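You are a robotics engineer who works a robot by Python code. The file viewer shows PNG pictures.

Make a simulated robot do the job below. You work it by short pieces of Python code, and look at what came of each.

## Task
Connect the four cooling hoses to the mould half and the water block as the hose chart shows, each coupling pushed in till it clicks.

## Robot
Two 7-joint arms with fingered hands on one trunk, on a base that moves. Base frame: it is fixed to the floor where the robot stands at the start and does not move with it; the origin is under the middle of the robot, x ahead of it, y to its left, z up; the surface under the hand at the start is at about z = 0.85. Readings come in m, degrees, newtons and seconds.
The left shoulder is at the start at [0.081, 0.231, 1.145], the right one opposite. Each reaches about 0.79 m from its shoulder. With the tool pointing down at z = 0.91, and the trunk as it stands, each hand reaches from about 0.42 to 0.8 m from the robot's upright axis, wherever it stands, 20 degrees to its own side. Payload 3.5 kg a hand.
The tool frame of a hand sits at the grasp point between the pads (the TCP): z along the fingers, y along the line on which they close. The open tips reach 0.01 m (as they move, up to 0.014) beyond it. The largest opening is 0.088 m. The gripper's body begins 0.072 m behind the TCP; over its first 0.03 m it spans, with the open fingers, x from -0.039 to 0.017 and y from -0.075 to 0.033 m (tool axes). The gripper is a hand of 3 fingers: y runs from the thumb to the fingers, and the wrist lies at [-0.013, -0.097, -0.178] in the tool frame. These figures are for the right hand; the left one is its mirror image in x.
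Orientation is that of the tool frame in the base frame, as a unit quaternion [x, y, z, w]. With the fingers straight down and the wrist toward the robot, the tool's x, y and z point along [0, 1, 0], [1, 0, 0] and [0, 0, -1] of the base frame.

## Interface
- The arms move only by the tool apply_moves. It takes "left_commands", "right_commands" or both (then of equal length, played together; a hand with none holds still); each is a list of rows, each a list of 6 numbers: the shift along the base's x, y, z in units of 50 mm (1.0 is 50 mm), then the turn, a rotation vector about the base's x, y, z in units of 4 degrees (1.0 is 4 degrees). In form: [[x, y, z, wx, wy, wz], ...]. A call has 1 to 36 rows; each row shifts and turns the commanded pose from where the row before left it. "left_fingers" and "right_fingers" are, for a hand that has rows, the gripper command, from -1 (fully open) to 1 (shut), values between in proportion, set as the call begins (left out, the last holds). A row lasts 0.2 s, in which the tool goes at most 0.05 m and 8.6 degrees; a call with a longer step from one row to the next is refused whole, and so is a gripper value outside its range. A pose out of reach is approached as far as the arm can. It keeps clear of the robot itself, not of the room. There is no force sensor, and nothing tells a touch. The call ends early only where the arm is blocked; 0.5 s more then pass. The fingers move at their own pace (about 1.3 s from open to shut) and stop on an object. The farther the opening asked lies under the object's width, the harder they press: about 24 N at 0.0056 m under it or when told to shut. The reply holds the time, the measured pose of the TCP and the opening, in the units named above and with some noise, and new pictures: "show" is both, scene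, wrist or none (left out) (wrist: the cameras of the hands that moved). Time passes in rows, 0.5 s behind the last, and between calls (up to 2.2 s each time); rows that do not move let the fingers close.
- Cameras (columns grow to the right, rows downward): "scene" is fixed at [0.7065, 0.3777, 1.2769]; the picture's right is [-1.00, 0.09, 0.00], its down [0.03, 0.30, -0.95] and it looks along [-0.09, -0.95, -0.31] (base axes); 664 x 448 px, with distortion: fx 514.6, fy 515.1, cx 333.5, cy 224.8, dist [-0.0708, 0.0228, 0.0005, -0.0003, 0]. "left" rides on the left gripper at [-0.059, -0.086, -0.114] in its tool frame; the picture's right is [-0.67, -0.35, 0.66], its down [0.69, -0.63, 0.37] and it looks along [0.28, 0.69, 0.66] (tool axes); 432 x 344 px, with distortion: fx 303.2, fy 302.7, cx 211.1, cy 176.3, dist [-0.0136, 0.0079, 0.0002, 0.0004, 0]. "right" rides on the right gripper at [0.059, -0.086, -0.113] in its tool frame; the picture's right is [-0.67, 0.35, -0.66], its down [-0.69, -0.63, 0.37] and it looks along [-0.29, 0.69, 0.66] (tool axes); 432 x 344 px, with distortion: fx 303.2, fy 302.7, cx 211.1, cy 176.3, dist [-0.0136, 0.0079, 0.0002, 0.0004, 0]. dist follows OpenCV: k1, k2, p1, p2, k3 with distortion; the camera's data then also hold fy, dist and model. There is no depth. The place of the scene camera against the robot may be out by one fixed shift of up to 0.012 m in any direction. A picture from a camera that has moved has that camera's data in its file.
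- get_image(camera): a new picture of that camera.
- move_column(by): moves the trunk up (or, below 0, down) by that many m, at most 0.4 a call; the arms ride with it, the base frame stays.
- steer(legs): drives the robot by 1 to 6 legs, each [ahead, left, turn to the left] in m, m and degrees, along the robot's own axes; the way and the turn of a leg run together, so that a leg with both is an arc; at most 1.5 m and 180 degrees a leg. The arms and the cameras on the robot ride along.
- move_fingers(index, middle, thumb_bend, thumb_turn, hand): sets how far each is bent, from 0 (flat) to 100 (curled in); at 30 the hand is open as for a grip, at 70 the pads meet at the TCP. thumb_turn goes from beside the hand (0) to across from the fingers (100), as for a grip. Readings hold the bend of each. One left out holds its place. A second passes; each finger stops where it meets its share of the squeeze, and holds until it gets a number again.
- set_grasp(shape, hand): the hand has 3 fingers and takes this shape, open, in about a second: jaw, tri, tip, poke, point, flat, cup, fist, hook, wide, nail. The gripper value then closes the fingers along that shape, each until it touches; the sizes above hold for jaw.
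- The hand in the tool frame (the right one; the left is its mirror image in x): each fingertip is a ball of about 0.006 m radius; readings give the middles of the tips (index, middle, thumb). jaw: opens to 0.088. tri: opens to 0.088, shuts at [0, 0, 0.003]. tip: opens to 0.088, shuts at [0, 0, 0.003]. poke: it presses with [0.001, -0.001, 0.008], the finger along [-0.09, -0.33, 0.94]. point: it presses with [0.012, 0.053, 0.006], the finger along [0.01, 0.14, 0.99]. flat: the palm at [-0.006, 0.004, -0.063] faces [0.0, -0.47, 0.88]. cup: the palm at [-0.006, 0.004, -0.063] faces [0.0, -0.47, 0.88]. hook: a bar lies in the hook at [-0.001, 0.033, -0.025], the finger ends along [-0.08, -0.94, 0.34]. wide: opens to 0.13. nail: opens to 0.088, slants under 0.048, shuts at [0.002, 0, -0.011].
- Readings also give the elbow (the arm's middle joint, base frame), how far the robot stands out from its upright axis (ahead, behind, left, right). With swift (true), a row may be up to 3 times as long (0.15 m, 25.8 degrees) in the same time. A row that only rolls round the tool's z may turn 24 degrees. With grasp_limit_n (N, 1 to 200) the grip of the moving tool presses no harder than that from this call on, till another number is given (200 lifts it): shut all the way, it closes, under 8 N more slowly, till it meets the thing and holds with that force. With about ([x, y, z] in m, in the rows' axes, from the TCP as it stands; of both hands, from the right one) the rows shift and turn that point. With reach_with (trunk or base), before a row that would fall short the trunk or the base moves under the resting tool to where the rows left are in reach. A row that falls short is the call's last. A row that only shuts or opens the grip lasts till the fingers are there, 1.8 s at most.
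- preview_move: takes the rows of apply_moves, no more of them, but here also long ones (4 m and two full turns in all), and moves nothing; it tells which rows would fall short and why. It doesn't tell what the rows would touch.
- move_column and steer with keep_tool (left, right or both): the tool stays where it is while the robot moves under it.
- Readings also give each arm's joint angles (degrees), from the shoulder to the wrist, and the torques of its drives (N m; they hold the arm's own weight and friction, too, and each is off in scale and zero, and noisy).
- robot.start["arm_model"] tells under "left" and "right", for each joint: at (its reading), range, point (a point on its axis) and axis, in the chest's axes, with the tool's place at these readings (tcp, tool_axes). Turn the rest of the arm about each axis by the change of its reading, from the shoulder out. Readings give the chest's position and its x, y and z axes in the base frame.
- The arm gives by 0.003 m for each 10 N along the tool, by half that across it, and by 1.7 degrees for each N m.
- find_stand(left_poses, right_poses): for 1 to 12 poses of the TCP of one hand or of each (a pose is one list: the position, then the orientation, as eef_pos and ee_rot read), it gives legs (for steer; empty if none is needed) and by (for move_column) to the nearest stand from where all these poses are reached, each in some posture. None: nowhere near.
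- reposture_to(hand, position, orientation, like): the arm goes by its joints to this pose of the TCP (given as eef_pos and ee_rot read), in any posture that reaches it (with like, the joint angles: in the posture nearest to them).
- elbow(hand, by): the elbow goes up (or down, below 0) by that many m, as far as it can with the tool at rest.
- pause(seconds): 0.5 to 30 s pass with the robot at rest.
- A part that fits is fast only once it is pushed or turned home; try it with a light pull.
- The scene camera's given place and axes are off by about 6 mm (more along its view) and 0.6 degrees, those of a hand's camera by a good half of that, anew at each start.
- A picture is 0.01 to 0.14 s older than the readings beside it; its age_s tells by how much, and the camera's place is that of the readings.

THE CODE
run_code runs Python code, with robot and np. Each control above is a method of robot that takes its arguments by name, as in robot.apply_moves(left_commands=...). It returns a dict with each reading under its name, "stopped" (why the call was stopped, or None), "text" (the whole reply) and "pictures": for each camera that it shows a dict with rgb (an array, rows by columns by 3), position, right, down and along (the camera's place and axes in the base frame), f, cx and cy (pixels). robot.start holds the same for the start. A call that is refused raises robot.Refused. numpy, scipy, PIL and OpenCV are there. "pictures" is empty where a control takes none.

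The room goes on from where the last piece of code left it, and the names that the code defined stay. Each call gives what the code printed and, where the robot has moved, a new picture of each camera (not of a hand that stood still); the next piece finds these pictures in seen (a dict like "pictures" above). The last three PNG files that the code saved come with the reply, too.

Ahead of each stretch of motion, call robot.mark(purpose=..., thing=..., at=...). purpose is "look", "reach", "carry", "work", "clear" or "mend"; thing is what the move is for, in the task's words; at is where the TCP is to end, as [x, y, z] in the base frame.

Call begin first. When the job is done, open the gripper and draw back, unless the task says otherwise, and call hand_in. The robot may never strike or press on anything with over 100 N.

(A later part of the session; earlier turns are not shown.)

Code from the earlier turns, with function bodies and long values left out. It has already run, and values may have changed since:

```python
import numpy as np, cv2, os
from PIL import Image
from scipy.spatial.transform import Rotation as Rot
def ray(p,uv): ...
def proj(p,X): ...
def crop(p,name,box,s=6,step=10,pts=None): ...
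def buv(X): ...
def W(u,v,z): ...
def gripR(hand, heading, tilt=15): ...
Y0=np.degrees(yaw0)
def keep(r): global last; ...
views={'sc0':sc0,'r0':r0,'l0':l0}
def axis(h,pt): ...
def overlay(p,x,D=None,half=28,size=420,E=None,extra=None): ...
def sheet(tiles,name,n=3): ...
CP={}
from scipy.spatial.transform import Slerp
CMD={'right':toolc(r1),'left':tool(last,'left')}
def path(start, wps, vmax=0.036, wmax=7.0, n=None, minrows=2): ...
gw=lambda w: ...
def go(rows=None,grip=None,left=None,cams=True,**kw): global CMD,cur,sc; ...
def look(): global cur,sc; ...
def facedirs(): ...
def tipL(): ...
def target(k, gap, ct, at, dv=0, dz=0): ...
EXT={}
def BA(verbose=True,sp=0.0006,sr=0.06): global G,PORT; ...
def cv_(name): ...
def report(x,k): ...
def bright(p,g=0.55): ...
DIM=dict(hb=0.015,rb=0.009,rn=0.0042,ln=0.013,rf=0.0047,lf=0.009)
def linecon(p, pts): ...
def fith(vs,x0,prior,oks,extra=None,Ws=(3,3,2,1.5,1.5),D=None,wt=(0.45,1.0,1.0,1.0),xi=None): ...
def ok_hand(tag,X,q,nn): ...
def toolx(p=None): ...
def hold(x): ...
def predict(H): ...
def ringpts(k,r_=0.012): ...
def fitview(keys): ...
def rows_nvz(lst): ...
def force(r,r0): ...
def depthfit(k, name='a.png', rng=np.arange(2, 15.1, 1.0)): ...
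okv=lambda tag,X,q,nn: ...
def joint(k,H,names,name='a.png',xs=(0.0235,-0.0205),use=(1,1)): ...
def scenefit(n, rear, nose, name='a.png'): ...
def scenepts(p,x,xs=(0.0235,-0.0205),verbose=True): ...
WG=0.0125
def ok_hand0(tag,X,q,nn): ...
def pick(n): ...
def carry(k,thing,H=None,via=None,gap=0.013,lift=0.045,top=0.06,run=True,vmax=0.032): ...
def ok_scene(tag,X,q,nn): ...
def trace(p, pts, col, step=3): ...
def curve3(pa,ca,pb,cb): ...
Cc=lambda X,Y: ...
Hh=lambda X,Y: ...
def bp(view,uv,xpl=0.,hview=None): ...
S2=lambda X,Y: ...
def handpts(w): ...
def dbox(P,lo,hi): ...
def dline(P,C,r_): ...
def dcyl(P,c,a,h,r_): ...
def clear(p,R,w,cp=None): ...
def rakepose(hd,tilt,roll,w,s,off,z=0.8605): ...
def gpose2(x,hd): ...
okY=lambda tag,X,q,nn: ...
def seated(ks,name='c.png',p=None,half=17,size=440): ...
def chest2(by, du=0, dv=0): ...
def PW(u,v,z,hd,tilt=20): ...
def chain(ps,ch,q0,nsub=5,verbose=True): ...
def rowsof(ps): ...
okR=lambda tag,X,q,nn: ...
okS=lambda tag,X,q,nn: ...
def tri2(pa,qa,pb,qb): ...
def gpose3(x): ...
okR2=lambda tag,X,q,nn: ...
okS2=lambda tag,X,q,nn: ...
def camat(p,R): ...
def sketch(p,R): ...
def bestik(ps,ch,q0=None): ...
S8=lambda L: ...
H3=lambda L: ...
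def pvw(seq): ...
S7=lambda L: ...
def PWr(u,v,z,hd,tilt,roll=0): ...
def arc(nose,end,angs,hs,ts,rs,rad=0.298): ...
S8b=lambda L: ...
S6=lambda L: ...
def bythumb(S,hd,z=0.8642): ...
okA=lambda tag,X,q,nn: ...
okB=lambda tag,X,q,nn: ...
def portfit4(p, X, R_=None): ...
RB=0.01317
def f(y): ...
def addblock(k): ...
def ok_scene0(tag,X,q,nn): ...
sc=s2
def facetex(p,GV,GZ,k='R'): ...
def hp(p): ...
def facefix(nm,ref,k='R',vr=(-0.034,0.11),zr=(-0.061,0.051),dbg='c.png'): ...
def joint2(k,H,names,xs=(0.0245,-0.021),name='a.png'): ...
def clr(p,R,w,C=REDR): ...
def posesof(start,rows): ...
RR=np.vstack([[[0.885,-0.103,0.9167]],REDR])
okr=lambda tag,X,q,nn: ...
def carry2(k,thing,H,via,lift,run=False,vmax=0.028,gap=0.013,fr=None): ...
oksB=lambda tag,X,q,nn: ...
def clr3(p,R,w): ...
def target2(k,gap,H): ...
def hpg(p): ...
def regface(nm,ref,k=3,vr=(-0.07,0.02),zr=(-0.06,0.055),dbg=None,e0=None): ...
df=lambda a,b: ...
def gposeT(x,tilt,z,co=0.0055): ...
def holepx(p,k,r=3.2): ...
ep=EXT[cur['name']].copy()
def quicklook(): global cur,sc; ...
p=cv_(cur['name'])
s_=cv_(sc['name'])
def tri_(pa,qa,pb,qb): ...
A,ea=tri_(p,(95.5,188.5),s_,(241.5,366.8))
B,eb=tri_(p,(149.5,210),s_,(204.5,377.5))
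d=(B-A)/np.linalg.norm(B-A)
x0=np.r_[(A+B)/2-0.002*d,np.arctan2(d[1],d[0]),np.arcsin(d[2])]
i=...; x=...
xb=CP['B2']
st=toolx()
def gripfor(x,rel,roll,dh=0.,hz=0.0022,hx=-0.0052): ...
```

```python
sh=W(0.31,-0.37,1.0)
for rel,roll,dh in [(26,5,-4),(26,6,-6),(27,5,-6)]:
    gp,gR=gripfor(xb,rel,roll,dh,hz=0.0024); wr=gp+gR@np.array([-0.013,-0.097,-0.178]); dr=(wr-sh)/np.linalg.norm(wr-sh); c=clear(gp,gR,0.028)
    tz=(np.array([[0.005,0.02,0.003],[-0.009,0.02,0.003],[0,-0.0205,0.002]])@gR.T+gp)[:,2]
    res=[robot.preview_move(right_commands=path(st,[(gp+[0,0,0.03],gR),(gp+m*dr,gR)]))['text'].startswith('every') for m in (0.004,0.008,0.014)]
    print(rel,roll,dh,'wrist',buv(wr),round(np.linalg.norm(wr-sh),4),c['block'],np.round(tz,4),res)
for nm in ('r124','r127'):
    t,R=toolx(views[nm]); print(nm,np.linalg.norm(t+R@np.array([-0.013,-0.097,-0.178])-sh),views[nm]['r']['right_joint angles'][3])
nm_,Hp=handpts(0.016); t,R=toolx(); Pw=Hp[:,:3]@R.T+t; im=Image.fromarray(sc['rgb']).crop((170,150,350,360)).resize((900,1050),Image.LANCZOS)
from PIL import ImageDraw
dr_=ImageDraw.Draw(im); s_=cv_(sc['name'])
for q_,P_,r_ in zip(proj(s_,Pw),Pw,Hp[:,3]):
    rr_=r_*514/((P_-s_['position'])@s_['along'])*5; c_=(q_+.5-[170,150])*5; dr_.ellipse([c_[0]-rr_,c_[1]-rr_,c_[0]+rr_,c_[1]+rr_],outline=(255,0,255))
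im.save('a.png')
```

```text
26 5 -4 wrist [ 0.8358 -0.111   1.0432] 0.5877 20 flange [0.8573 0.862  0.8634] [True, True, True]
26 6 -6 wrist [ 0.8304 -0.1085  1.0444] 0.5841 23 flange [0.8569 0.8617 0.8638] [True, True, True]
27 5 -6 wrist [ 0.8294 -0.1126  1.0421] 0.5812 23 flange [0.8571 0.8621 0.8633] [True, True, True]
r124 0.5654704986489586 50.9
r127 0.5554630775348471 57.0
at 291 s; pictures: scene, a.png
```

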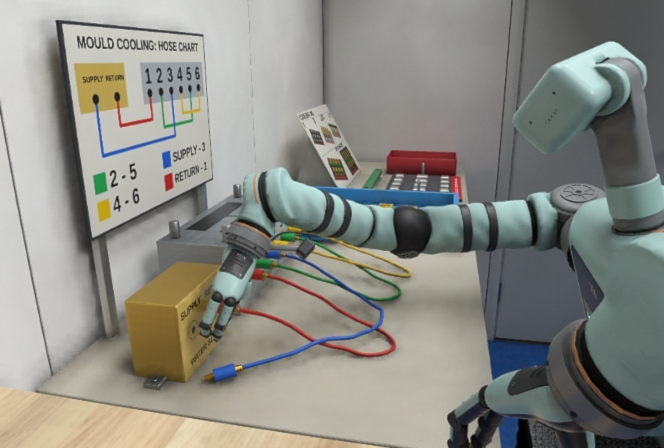

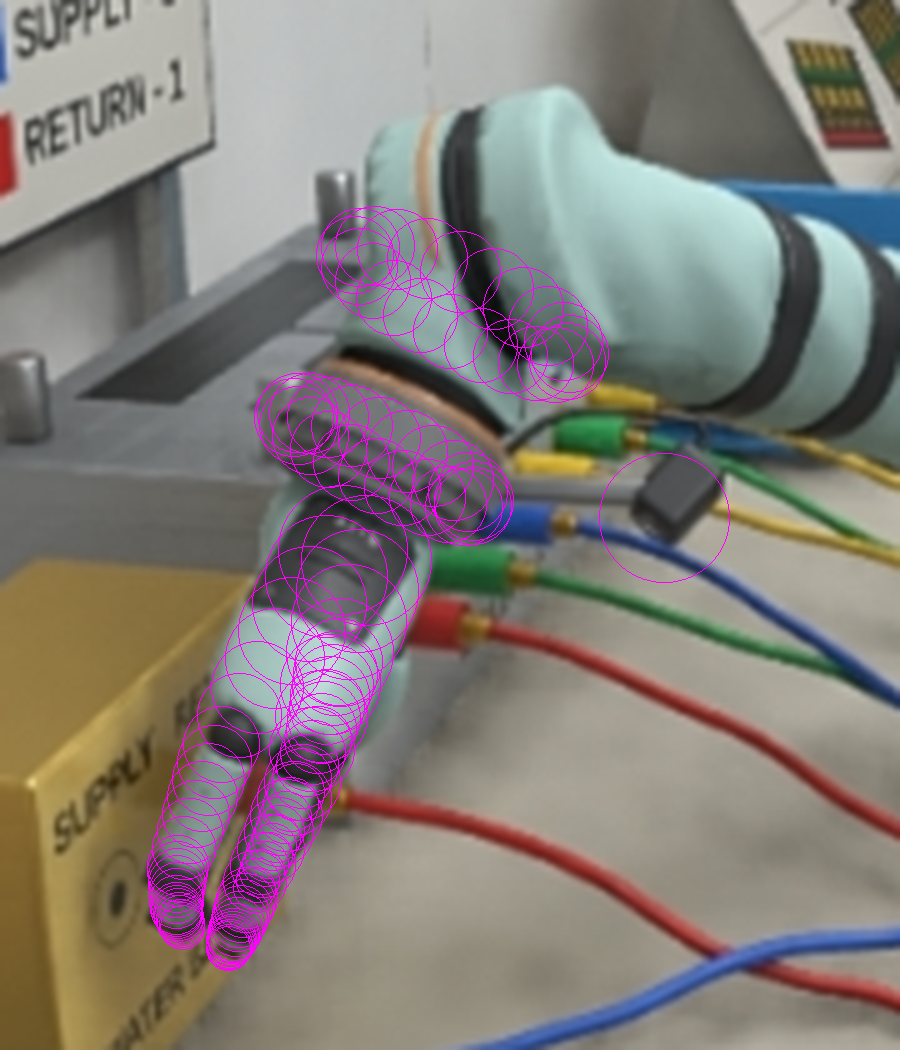

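```python
gp,gR=gripfor(xb,26,5,-4,hz=0.0024); st=toolx(); mid=Slerp([0,1],Rot.from_matrix([st[1],gR]))
wps=[(W(0.835,-0.020,0.905),mid(0.6).as_matrix()),(gp+[0,0,0.022],gR),(gp,gR)]
rows=path(st,wps,vmax=0.016,wmax=6); pv=robot.preview_move(right_commands=rows)['text'].split('\n')[0]; print(len(rows),pv)
cl=[clear(q_,Rq,0.03)['block'] for q_,Rq in posesof(st,rows)]; print(cl)
assert pv.startswith('every') and min(int(c.split()[0]) for c in cl)>12
CMD['right']=st; robot.mark(purpose='mend',thing='blue hose coupling',at=list(map(float,gp))); go(rows,grip=gw(0.030)); fitview([])
print('elbow',buv(np.array(last['right_elbow'])),last['chest position'])
t,R=toolx(); print('off',np.round(R.T@(t-gp)*1e3,1),buv(t))
p=cv_(cur['name']); s_=cv_(sc['name'])
x,i=fith([p,cv_('sc130')],xb,np.array([.004,.004,.002,.1,.03]),[lambda tag,X,q,nn:tag!='rim' and okv(tag,X,q,nn) and q[1]<240,lambda tag,X,q,nn:tag!='rim'],Ws=(5,4,3,2,1.5),wt=(.5,.7)); print(buv(x[:3]),np.degrees(x[3])-Y0,np.degrees(x[4]),i['n'],i['med']); report(x,'S'); print(hold(x))
sheet([overlay(bright(p),x,half=60,size=600,E=i['E'][0]),overlay(s_,x,half=30,size=600)],'a.png',2)
```

```text
8 every row is in reach
['24 middle', '32 middle', '40 thumb', '40 thumb', '38 thumb', '29 flange', '22 flange', '20 flange']
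r131 t 292.9 stopped None uvz [ 0.836  -0.015   0.8638] err mm [0.  1.4 0.3] deg [-0.22  0.11 -0.02] w 0.0294
  tips [[0.0057, 0.0205, 0.0034], [-0.0092, 0.0211, 0.003], [0.0005, -0.0218, 0.0018]] q [103.5, 6.3, -32.1, 35.2, 108.0, -99.2, -55.2] tau [16.69, 4.21, 2.92, 3.17, 0.27, 0.26, 0.05]
view fix mm [ 0.35 -0.02 -0.49] cost 0.0
elbow [ 0.6002 -0.2763  0.992 ] [0.2072, -0.2018, 1.0119]
off [-0.9  0.9 -0.7] [ 0.836  -0.0152  0.8644]
[ 0.8414 -0.014   0.8627] 34.00401385305116 -6.876405491748735 [124, 86] [0.19, 0.15]
tip rel port: gap 25.8 left 30.50 up -57.37 mm; yaw 34.3 pitch -6.9
  fingers (along,left,up) mm [[-7.1, 22.4, -6.7], [6.1, 22.6, 0.2], [-6.4, -19.6, 0.5]] radial [23.4 22.6 19.6]
(array([-0.0043, -0.0016,  0.0035]), array([-0.8961,  0.0769,  0.4372]))
at 293 s; pictures: scene, right, a.png
```

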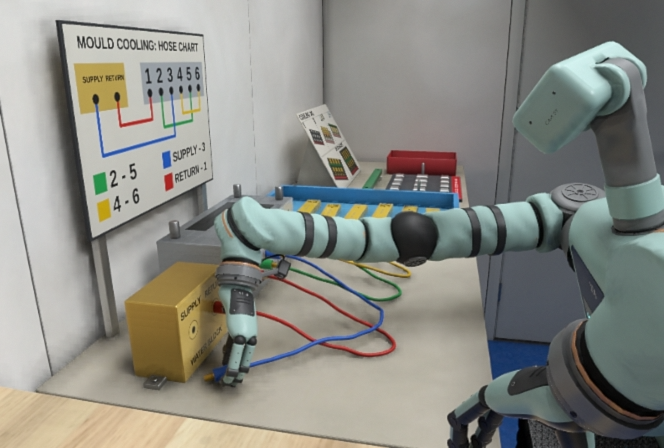

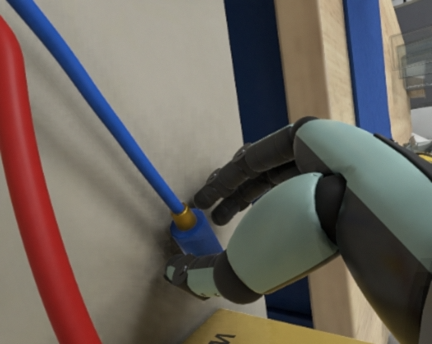

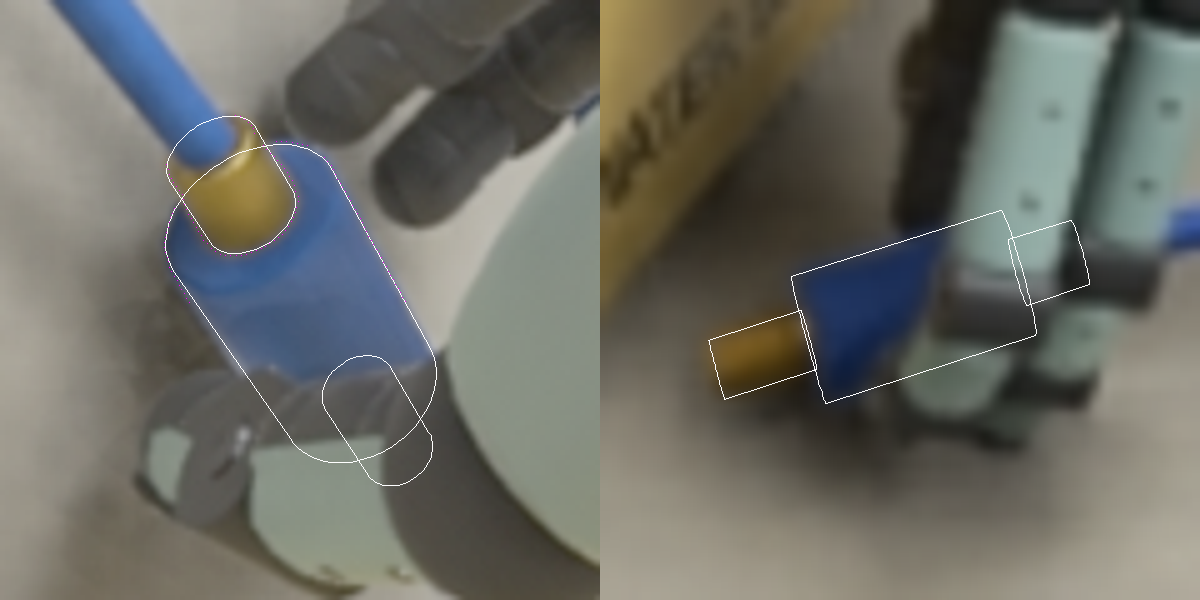

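```python
xb=x; st=toolx(); R2=Rot.from_rotvec(np.radians(2.5)*axis(x[3],x[4])).as_matrix()@st[1]; p2=x[:3]-R2@np.array([-0.0053,-0.0003,0.0021])
rows=path(st,[(p2,R2)],n=1,minrows=1); pv=robot.preview_move(right_commands=rows)['text'].split('\n')[0]; print(pv,buv(p2-st[0])*1e3,clear(p2,R2,0.03)['block']); assert pv.startswith('every')
CMD['right']=st; go(rows,cams=False); go([[0]*6],grip=gw(WG)); fitview([])
p=cv_(cur['name']); s_=cv_(sc['name'])
x,i=fith([p,s_],xb,np.array([.003,.003,.002,.1,.08]),[ok_hand,lambda tag,X,q,nn:tag=='nip' or (tag=='body' and X[0]>0.012)],Ws=(5,4,3,2,1.5),wt=(.45,.7)); print(buv(x[:3]),np.degrees(x[3])-Y0,np.degrees(x[4]),i['n'],i['med']); report(x,'S'); print(hold(x))
sheet([overlay(bright(p),x,half=60,size=600,E=i['E'][0]),overlay(s_,x,half=30,size=600,E=i['E'][1])],'a.png',2)
```

```text
every row is in reach [ 0.3124 -1.4381 -1.4918] 16 flange
r132 t 295.7 stopped None uvz [ 0.8358 -0.0172  0.8622] err mm [-0.5 -0.6 -0.7] deg [ 0.02  0.12 -0.02] w 0.0164
  tips [[0.0048, 0.0117, 0.003], [-0.0083, 0.0126, 0.0034], [0.0011, -0.0116, 0.0028]] q [102.6, 6.7, -30.9, 35.0, 109.1, -99.0, -55.8] tau [16.9, 3.77, 2.89, 2.89, 0.28, 0.21, 0.02]
view fix mm [-0.2   0.1  -0.03] cost 0.0
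[ 0.841  -0.0141  0.863 ] 30.05296919356209 -7.925704282036135 [122, 26] [0.32, 0.19]
tip rel port: gap 25.3 left 28.77 up -57.58 mm; yaw 30.3 pitch -7.9
  fingers (along,left,up) mm [[-8.7, 11.4, -6.9], [3.2, 12.5, -1.4], [-5.7, -11.8, -4.1]] radial [13.4 12.5 12.5]
(array([-0.006 ,  0.0002,  0.0011]), array([-0.89  ,  0.0096,  0.4559]))
at 296 s; pictures: scene, right, a.png
```

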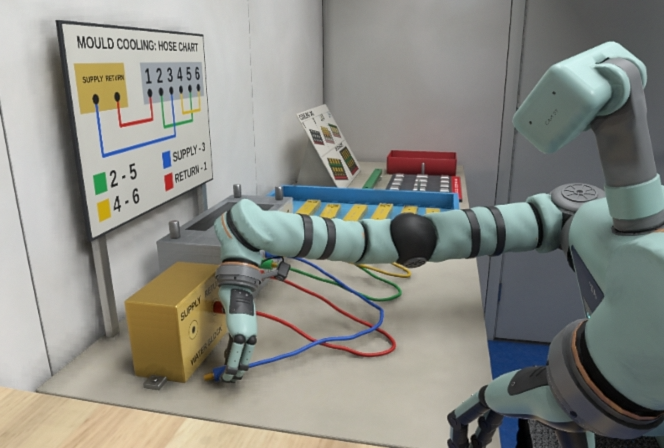

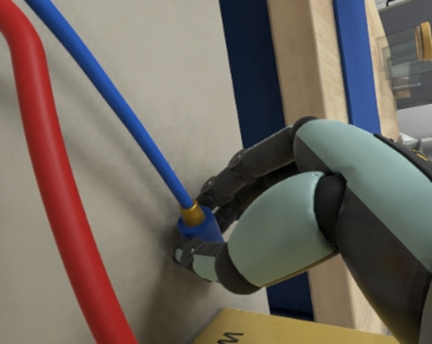

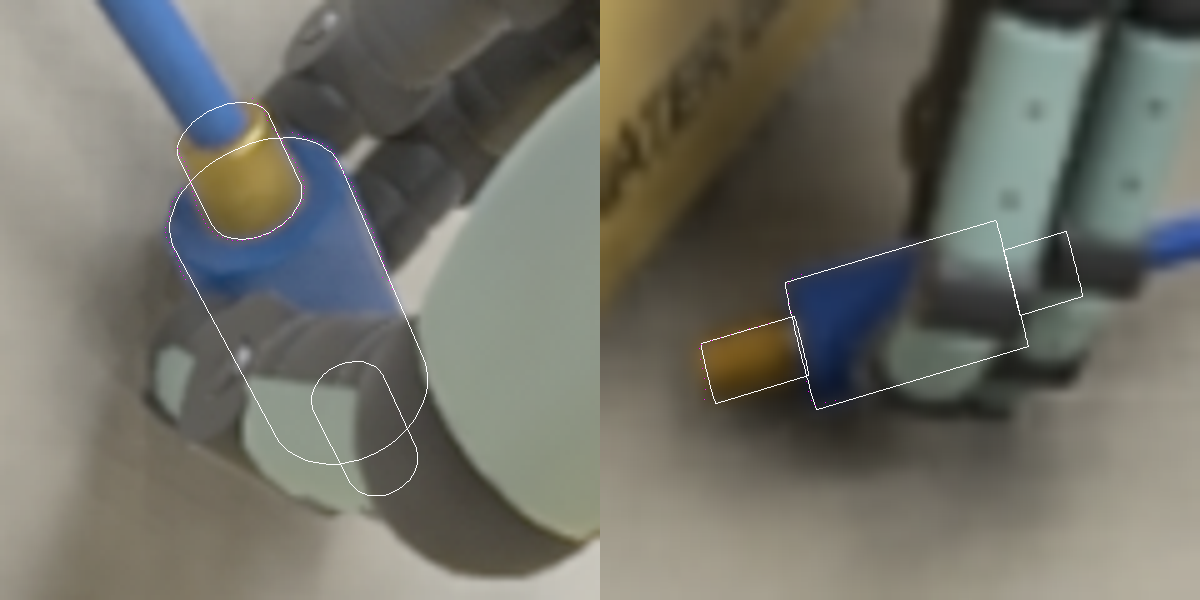

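```python
H=hold(x); n,v,_=facedirs(); st=toolx(); CMD['right']=st; tp,tR=target('S',0.008,*H); mid=Slerp([0,1],Rot.from_matrix([st[1],tR]))
wps=[(st[0]+[0,0,0.018]-0.002*n,mid(0.2).as_matrix()),(tp-0.018*n+[0,0,-0.008],mid(0.88).as_matrix()),(tp-0.012*n,tR)]
rows=path(st,wps,vmax=0.018,wmax=6)+rows_nvz([(7.5,0,0),(4.5,0,0)])
pv=robot.preview_move(right_commands=rows+rows_nvz([(32,0,0)]))['text'].split('\n')[0]; print(len(rows),pv)
for q_,Rq in posesof(st,rows): print(buv(q_),clear(q_,Rq,0.016)['block'],clr(q_,Rq,0.016,RR),'tip u',round(buv(q_+Rq@(H[0]+H[1]*tipL()))[0],4))
assert pv.startswith('every')
robot.mark(purpose='carry',thing='blue hose coupling',at=list(map(float,tp))); go(rows)
fitview([])
try:
    addblock('S'); fitview(['S'])
except Exception as e: print('no ring',e)
facefix(cur['name'],'r126',k='S',vr=(-0.06,0.036),dbg='c.png')
for it in range(2):
    x=joint('S',H,[cur['name']],xs=(0.0245,-0.0205)); H=hold(x)
scenepts(cv_(sc['name']),x,(0.0245,-0.0205))
p=cv_(cur['name']); sheet([overlay(bright(p),x,half=90,size=900,extra=ringpts('S',RB))],'b.png',1)
```

```text
9 every row is in reach
[ 0.8351 -0.0172  0.8691] 22 flange 41 thumb tip u 0.8649
[ 0.8335 -0.0175  0.8824] 37 flange 41 thumb tip u 0.8646
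[ 0.8319 -0.0197  0.8899] 46 thumb 41 thumb tip u 0.8641
[ 0.8306 -0.0232  0.8955] 46 middle 41 thumb tip u 0.8637
[ 0.83   -0.0269  0.9014] 45 middle 41 thumb tip u 0.8637
[ 0.832  -0.0292  0.9101] 42 middle 43 thumb tip u 0.8658
[ 0.8363 -0.029   0.915 ] 37 middle 44 thumb tip u 0.8701
[ 0.8438 -0.029   0.915 ] 30 middle 43 thumb tip u 0.8776
[ 0.8483 -0.0291  0.915 ] 25 middle 43 thumb tip u 0.8821
r133 t 298.7 stopped None uvz [ 0.8472 -0.0278  0.9137] err mm [-1.1  1.2 -1.2] deg [0.22 0.05 0.19] w 0.0146
  tips [[0.0048, 0.0117, 0.003], [-0.0093, 0.0128, 0.003], [0.0006, -0.0137, 0.0017]] q [96.7, 16.6, -37.0, 66.8, 86.4, -84.9, -16.2] tau [15.95, 3.03, 4.77, 2.58, 0.04, 0.36, 0.07]
view fix mm [ 0.58  0.38 -0.93] cost 0.0
port S [222.1516 281.3298] [ 0.59 -2.49] 45 0.024
view fix mm [ 1.78  0.49 -1.01] cost 3.6
face fix mm [ 1.68  0.56 -0.3 ] [-0.069  0.072 -0.096] port px shift [-0.01 -0.05] n 6513 cost 189.5 -> 86.0
[111, 15] [0.27, 1.02] [0.  0.5]
tip rel port: gap 6.4 left 1.54 up 0.79 mm; yaw 0.9 pitch 2.3
  fingers (along,left,up) mm [[-11.6, 11.9, -7.0], [1.2, 12.7, -1.1], [-8.9, -13.6, -4.2]] radial [13.8 12.8 14.2]
  hold (array([-0.0072,  0.0001,  0.0028]), array([-0.9065,  0.0226,  0.4216]))
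[111, 15] [0.25, 0.96] [0.1 0.6]
tip rel port: gap 6.4 left 1.60 up 0.67 mm; yaw 1.0 pitch 2.1
  fingers (along,left,up) mm [[-11.5, 11.9, -7.0], [1.3, 12.7, -1.1], [-8.9, -13.6, -4.2]] radial [13.8 12.7 14.2]
  hold (array([-0.0072,  0.0001,  0.0028]), array([-0.9052,  0.0243,  0.4242]))
   scene pt b 0.0245 [199.02 330.18] off -0.03 width px 5.06
   scene pt b -0.0205 [229.03 334.38] off 0.08 width px 4.73
at 299 s; pictures: scene, right, c.png, a.png, b.png
```

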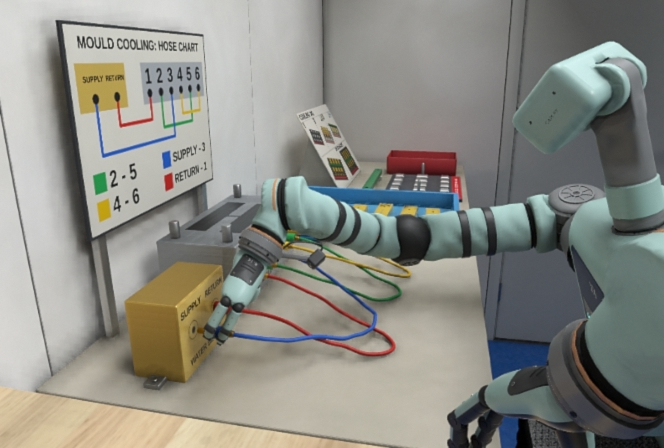

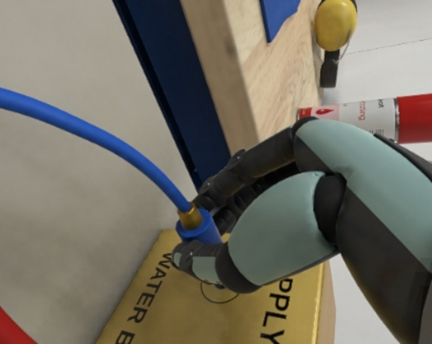

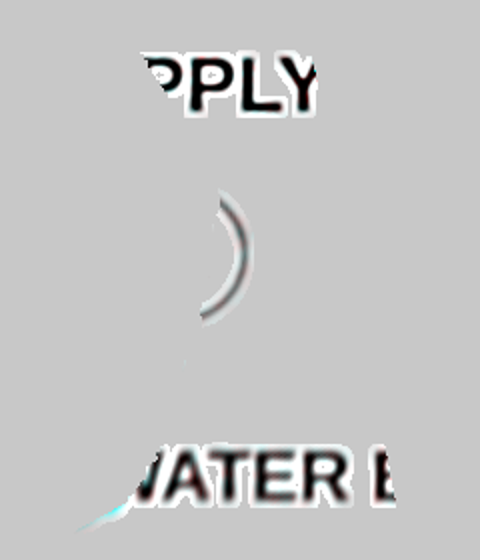

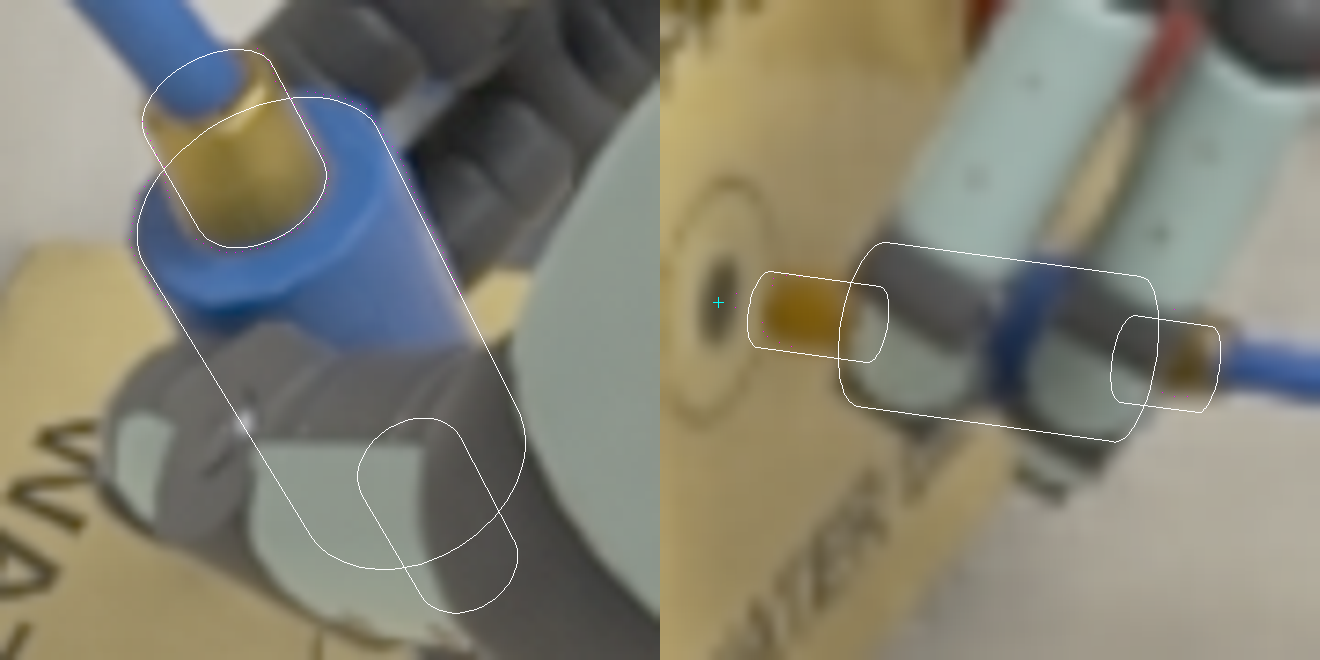

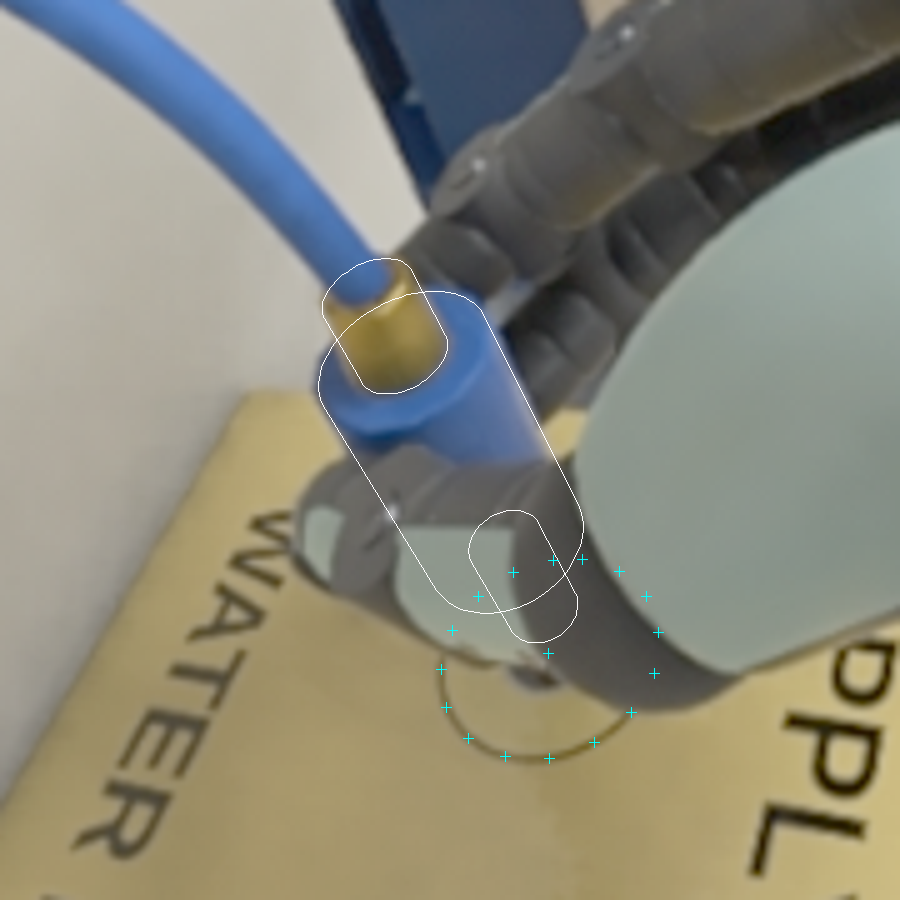

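```python
p=cv_(cur['name']); s_=cv_(sc['name']); xj=x.copy()
oks1=lambda tag,X,q,nn: (tag=='nip' and X[0]>DIM['hb']+0.007) or (tag=='fer' and X[0]<-DIM['hb']-0.0065)
res=[]
for lab,use,xs,oks in [('nip line only',(1,0),(0.0245,-0.0228),lambda tag,X,q,nn:(tag=='nip' and X[0]>DIM['hb']+0.007)),('nip+fer end',(1,1),(0.0245,-0.0228),oks1),('edges',(0,0),(0.0245,-0.0228),oks1)]:
    x0=xj.copy(); x0[:3]+=-0.0015*(x0[:3]-p['position'])/np.linalg.norm(x0[:3]-p['position'])
    for it in range(2):
        sp=scenepts(s_,x0,xs,verbose=(it==1)); lc=linecon(s_,[(q,sg) for q,sg,u_ in zip(sp,(0.12,0.2),use) if u_]) if any(use) else (lambda x:[])
        x,i=fith([p,s_],x0,np.array([.003,.003,.003,.08,.12]),[ok_hand,oks],extra=lc,wt=[.45,.5]); x0=x
    print(lab,i['n'],i['med'],np.round(lc(x),1)); report(x,'S'); print(hold(x)); res.append((x,i))
sheet([overlay(bright(p),res[k][0],half=45,size=500,E=res[k][1]['E'][0]) for k in range(3)]+[overlay(bright(s_,.7),res[k][0],half=26,size=500,E=res[k][1]['E'][1],extra=[PORT['S']]) for k in range(3)],'a.png',3)
crop(sc,'b.png',(185,315,245,350),18)
```

```text
scene pt b 0.0245 [200.23 330.33] off 0.03 width px 5.19
   scene pt b -0.0228 [232.   335.51] off 2.53 width px 2.69
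nip line only [118, 15] [0.17, 0.2] [0.1]
tip rel port: gap 8.3 left 1.59 up 0.52 mm; yaw 3.1 pitch 0.1
  fingers (along,left,up) mm [[-8.9, 13.3, -8.3], [3.7, 13.6, -1.9], [-7.3, -12.3, -5.3]] radial [15.7 13.7 13.4]
(array([-0.0059, -0.0009,  0.0012]), array([-0.888 ,  0.0614,  0.4558]))
   scene pt b 0.0245 [198.57 330.17] off 0.07 width px 4.85
   scene pt b -0.0228 [230.11 334.61] off -0.36 width px 4.28
nip+fer end [111, 20] [0.27, 0.71] [0.  0.5]
tip rel port: gap 6.3 left 1.62 up 0.67 mm; yaw 0.9 pitch 2.2
  fingers (along,left,up) mm [[-11.6, 11.8, -7.0], [1.2, 12.6, -1.0], [-8.9, -13.6, -4.1]] radial [13.7 12.7 14.2]
(array([-0.0072,  0.0002,  0.0029]), array([-0.9058,  0.0229,  0.423 ]))
   scene pt b 0.0245 [200.08 330.34] off 0.2 width px 5.16
   scene pt b -0.0228 [231.75 335.4 ] off 2.17 width px 2.92
edges [116, 25] [0.16, 0.17] []
tip rel port: gap 7.9 left 1.33 up 0.68 mm; yaw 2.4 pitch 0.6
  fingers (along,left,up) mm [[-9.5, 13.1, -8.1], [3.2, 13.6, -1.8], [-7.5, -12.4, -5.2]] radial [15.4 13.7 13.5]
(array([-0.0061, -0.0009,  0.0014]), array([-0.8928,  0.0489,  0.4479]))
at 299 s; pictures: a.png, b.png
```

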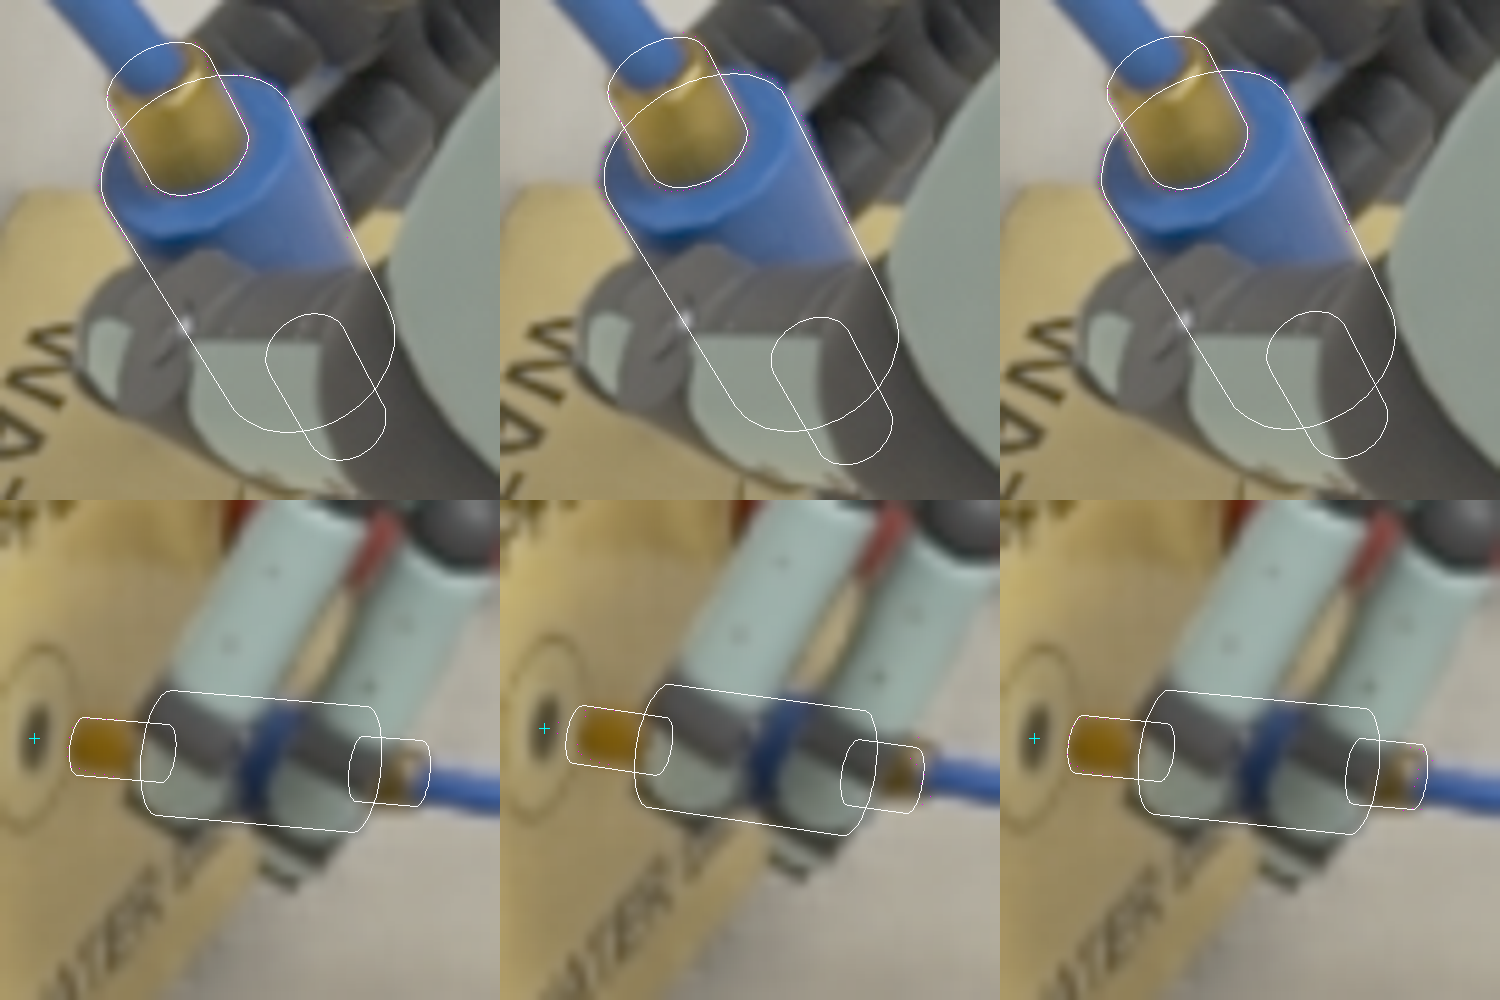

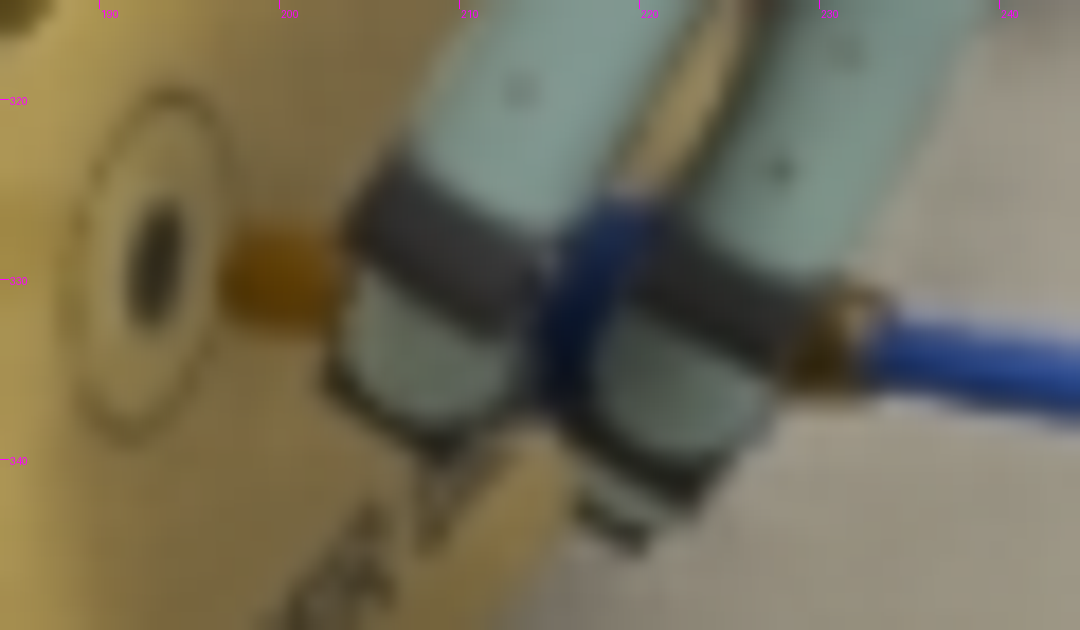

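```python
x=0.5*(res[0][0]+res[2][0]); report(x,'S'); H=hold(x); prev=cur['name']
d=(x[:3]+axis(x[3],x[4])*tipL()-PORT['S'])*1e3; gap=-d@n; dv=0.0-d@v; dz=-0.05-d[2]; FREE_R=last; CMD['right']=toolx(); rest=gap+4.2-2
robot.mark(purpose='work',thing='blue hose coupling at SUPPLY',at=list(map(float,CMD['right'][0]+n*(gap+13)*1e-3)))
go(rows_nvz([(2,dv,dz),(rest*0.36,0,0),(rest*0.34,0,0),(rest*0.30,0,0)])); print('force',force(last,FREE_R)); fitview([])
facefix(cur['name'],prev,k='S',vr=(-0.06,0.036),dbg=None)
print('step',buv(toolx()[0]-toolx(views[prev])[0])*1e3,'asked',gap+4.2,dv,dz)
p=cv_(cur['name']); s_=cv_(sc['name'])
x,i=fith([p,s_],predict(H),np.array([.003,.003,.003,.08,.12]),[ok_hand,lambda tag,X,q,nn:(tag=='fer' and X[0]<-DIM['hb']-0.0065) or (tag=='nip' and DIM['hb']+0.006<X[0]<DIM['hb']+0.010)],wt=[.45,.5]); print(i['n'],i['med']); report(x,'S'); print(hold(x),H)
sheet([overlay(bright(p),x,half=60,size=660,E=i['E'][0],extra=ringpts('S',RB)),overlay(bright(s_,.7),x,half=28,size=660,E=i['E'][1],extra=[PORT['S']])],'a.png',2)
```

```text
tip rel port: gap 8.1 left 1.46 up 0.60 mm; yaw 2.8 pitch 0.3
  fingers (along,left,up) mm [[-9.2, 13.2, -8.2], [3.5, 13.6, -1.8], [-7.4, -12.4, -5.2]] radial [15.5 13.7 13.4]
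r134 t 300.0 stopped None uvz [ 0.8594 -0.0288  0.9135] err mm [-1.1  0.6 -1.4] deg [0.   0.03 0.1 ] w 0.0157
  tips [[0.0048, 0.0117, 0.003], [-0.0094, 0.0131, 0.0029], [-0.0004, -0.0134, 0.0014]] q [97.5, 15.9, -36.4, 62.8, 86.7, -83.8, -19.7] tau [15.59, 5.15, 4.67, 1.96, -0.5, 0.24, 0.0]
force [ 2.7 -1.  -0.1]
view fix mm [ 0.08  0.04 -0.92] cost 0.0
face fix mm [ 0.65  0.23 -0.93] [0.014 0.014 0.012] port px shift [-1.08 -0.26] n 5883 cost 1238.6 -> 57.1
step [11.0591 -1.4761 -1.047 ] asked 12.2965948767655 -1.4605666608324412 -0.6510073731221866
[117, 16] [0.18, 0.26]
tip rel port: gap -2.4 left 0.87 up 0.51 mm; yaw 3.5 pitch 1.5
  fingers (along,left,up) mm [[-7.5, 13.2, -7.6], [5.3, 13.7, -1.4], [-5.2, -12.1, -4.0]] radial [15.2 13.8 12.8]
(array([-0.0057, -0.0004,  0.0007]), array([-0.899 ,  0.0665,  0.433 ])) (array([-0.006 , -0.0009,  0.0013]), array([-0.8904,  0.0551,  0.4519]))
at 300 s; pictures: scene, right, a.png
```

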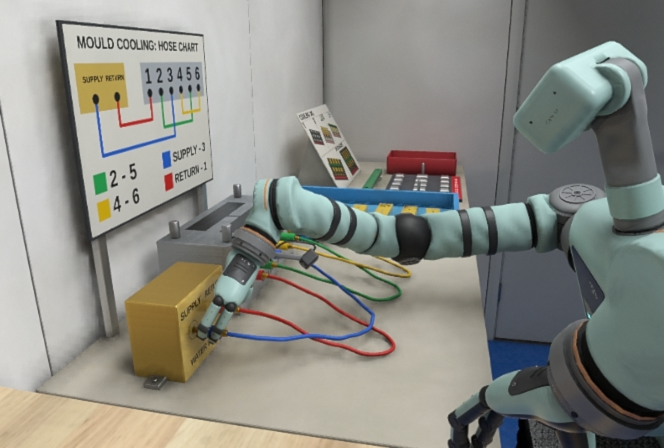

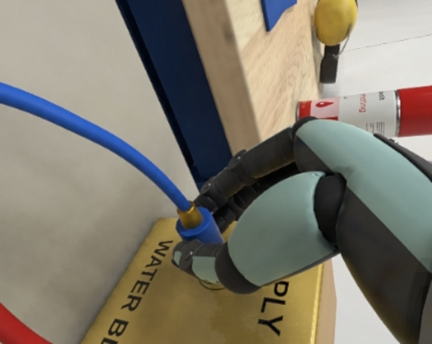

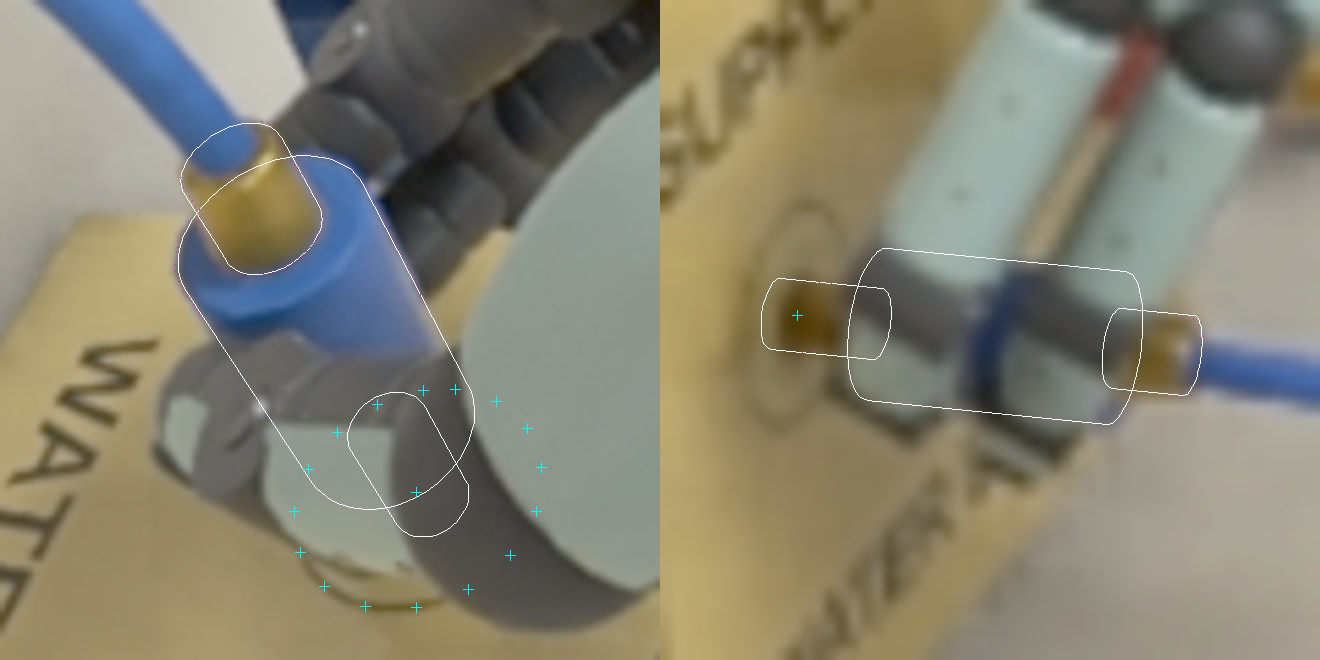

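```python
prev=cur['name']; CMD['right']=toolx(); H=hold(x)
rows=rows_nvz([(2.5,0.1,-0.1),(2.8,-0.2,-0.2),(2.2,-0.3,-0.2)])
for r_,f in zip(rows,(0.5,0.5,0)): r_[5]=-2.6*f/4
go(rows); print('force',force(last,FREE_R)); fitview([])
facefix(cur['name'],prev,k='S',vr=(-0.06,0.036),dbg=None)
print('step',buv(toolx()[0]-toolx(views[prev])[0])*1e3)
x=depthfit('S'); print(hold(x))
```

```text
r135 t 301.1 stopped None uvz [ 0.8652 -0.029   0.9134] err mm [-1.5  0.7 -0.6] deg [-0.16  0.15  0.22] w 0.0156
  tips [[0.0048, 0.0117, 0.003], [-0.01, 0.013, 0.0027], [-0.0004, -0.0134, 0.0014]] q [98.4, 15.3, -36.8, 60.9, 85.1, -83.0, -18.2] tau [15.7, 6.86, 4.89, 0.24, -1.5, 0.08, -0.17]
force [ 8.4 -1.8 -0.6]
view fix mm [ 0.67 -0.01 -0.13] cost 0.0
face fix mm [ 1.04 -0.43 -0.73] [0.002 0.03  0.054] port px shift [-0.76  0.47] n 6483 cost 635.6 -> 74.4
step [5.5955 0.4682 0.2106]
search 8.0 [118, 10] [0.22, 0.17]
tip rel port: gap -7.6 left 0.42 up 0.30 mm; yaw 1.5 pitch 0.5
  fingers (along,left,up) mm [[-6.6, 12.2, -8.1], [6.5, 12.6, -1.2], [-4.5, -13.1, -4.4]] radial [14.7 12.6 13.8]
(array([-0.0053, -0.0002,  0.0004]), array([-0.8923,  0.0723,  0.4457]))
at 301 s; pictures: scene, right, a.png
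```

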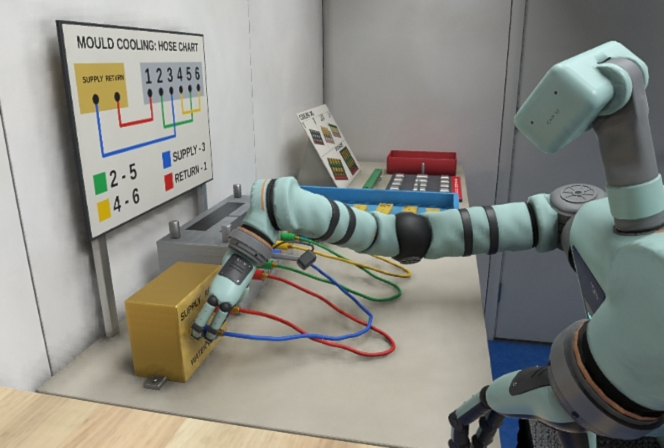

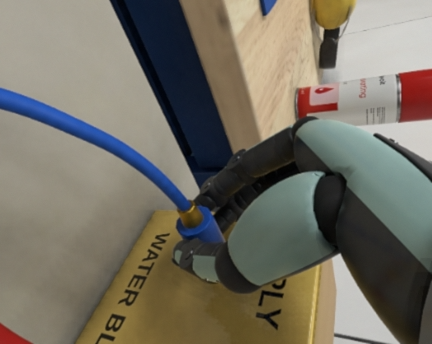

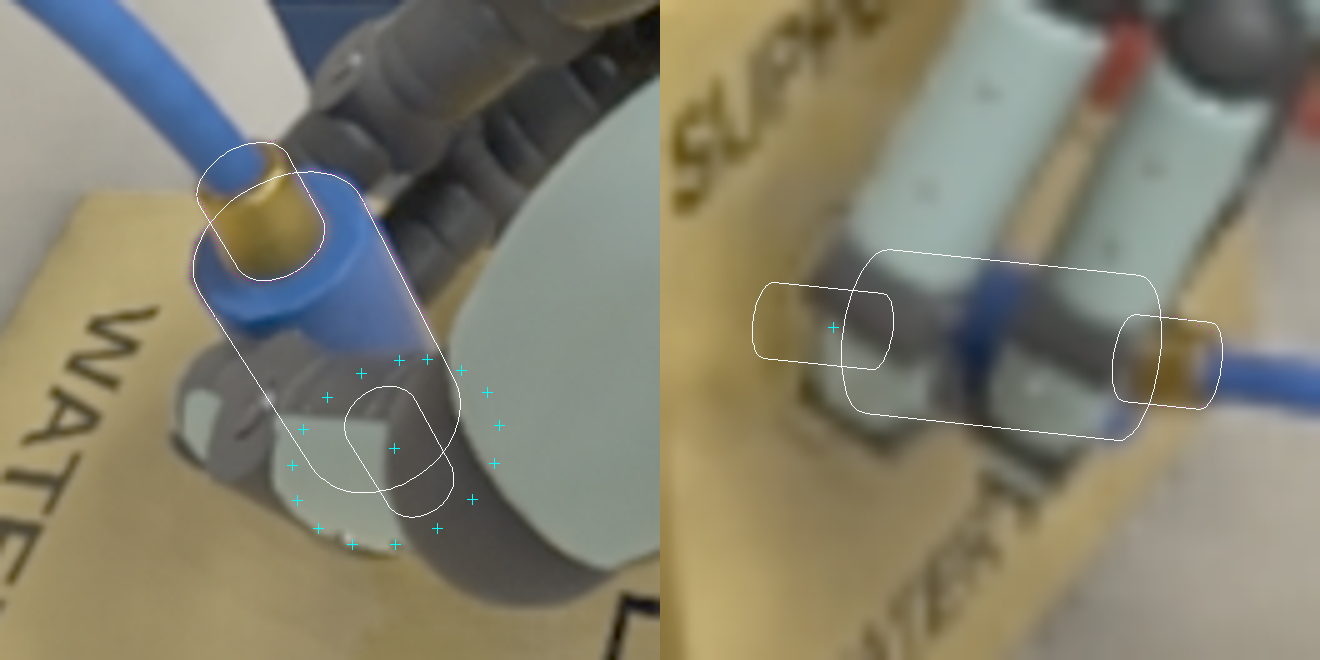

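```python
prev=cur['name']; CMD['right']=toolx(); total=10.5
go(rows_nvz([(total*f,-1.3*f,-1.1*f) for f in (0.05,0.2,0.25,0.25,0.15,0.1)]),grip=gw(0.009)); print('force',force(last,FREE_R)); fitview([])
facefix(cur['name'],prev,k='S',vr=(-0.06,0.036),dbg='c.png')
print('step',buv(toolx()[0]-toolx(views[prev])[0])*1e3)
x=depthfit('S'); print(hold(x)); seated(['S','R',1],name='b.png',half=22,size=440)
```

```text
r136 t 302.7 stopped None uvz [ 0.8719 -0.0298  0.9153] err mm [-3.4  0.4  1.7] deg [0.14 0.04 0.21] w 0.0138
  tips [[0.0038, 0.0121, 0.0026], [-0.009, 0.0133, 0.0028], [0.0013, -0.0122, 0.002]] q [99.3, 14.4, -36.2, 56.9, 85.6, -81.9, -21.5] tau [17.48, 11.99, 5.91, -1.7, -3.36, 0.26, -0.45]
force [18.8 -3.9  2.3]
view fix mm [-0.79 -0.34  0.54] cost 0.0
face fix mm [ 0.07 -0.71  0.92] [ 0.035  0.01  -0.022] port px shift [-1.68  1.07] n 6089 cost 3163.1 -> 69.5
step [7.089  0.2714 0.2527]
search 14.0 [121, 9] [0.19, 0.15]
tip rel port: gap -13.6 left 0.44 up 0.30 mm; yaw 0.4 pitch 0.2
  fingers (along,left,up) mm [[-5.4, 11.2, -5.6], [6.1, 11.8, 0.0], [-4.7, -13.2, -4.1]] radial [12.5 11.8 13.8]
(array([-0.0043,  0.    ,  0.    ]), array([-0.8913,  0.049 ,  0.4508]))
at 303 s; pictures: scene, right, c.png, a.png, b.png
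```

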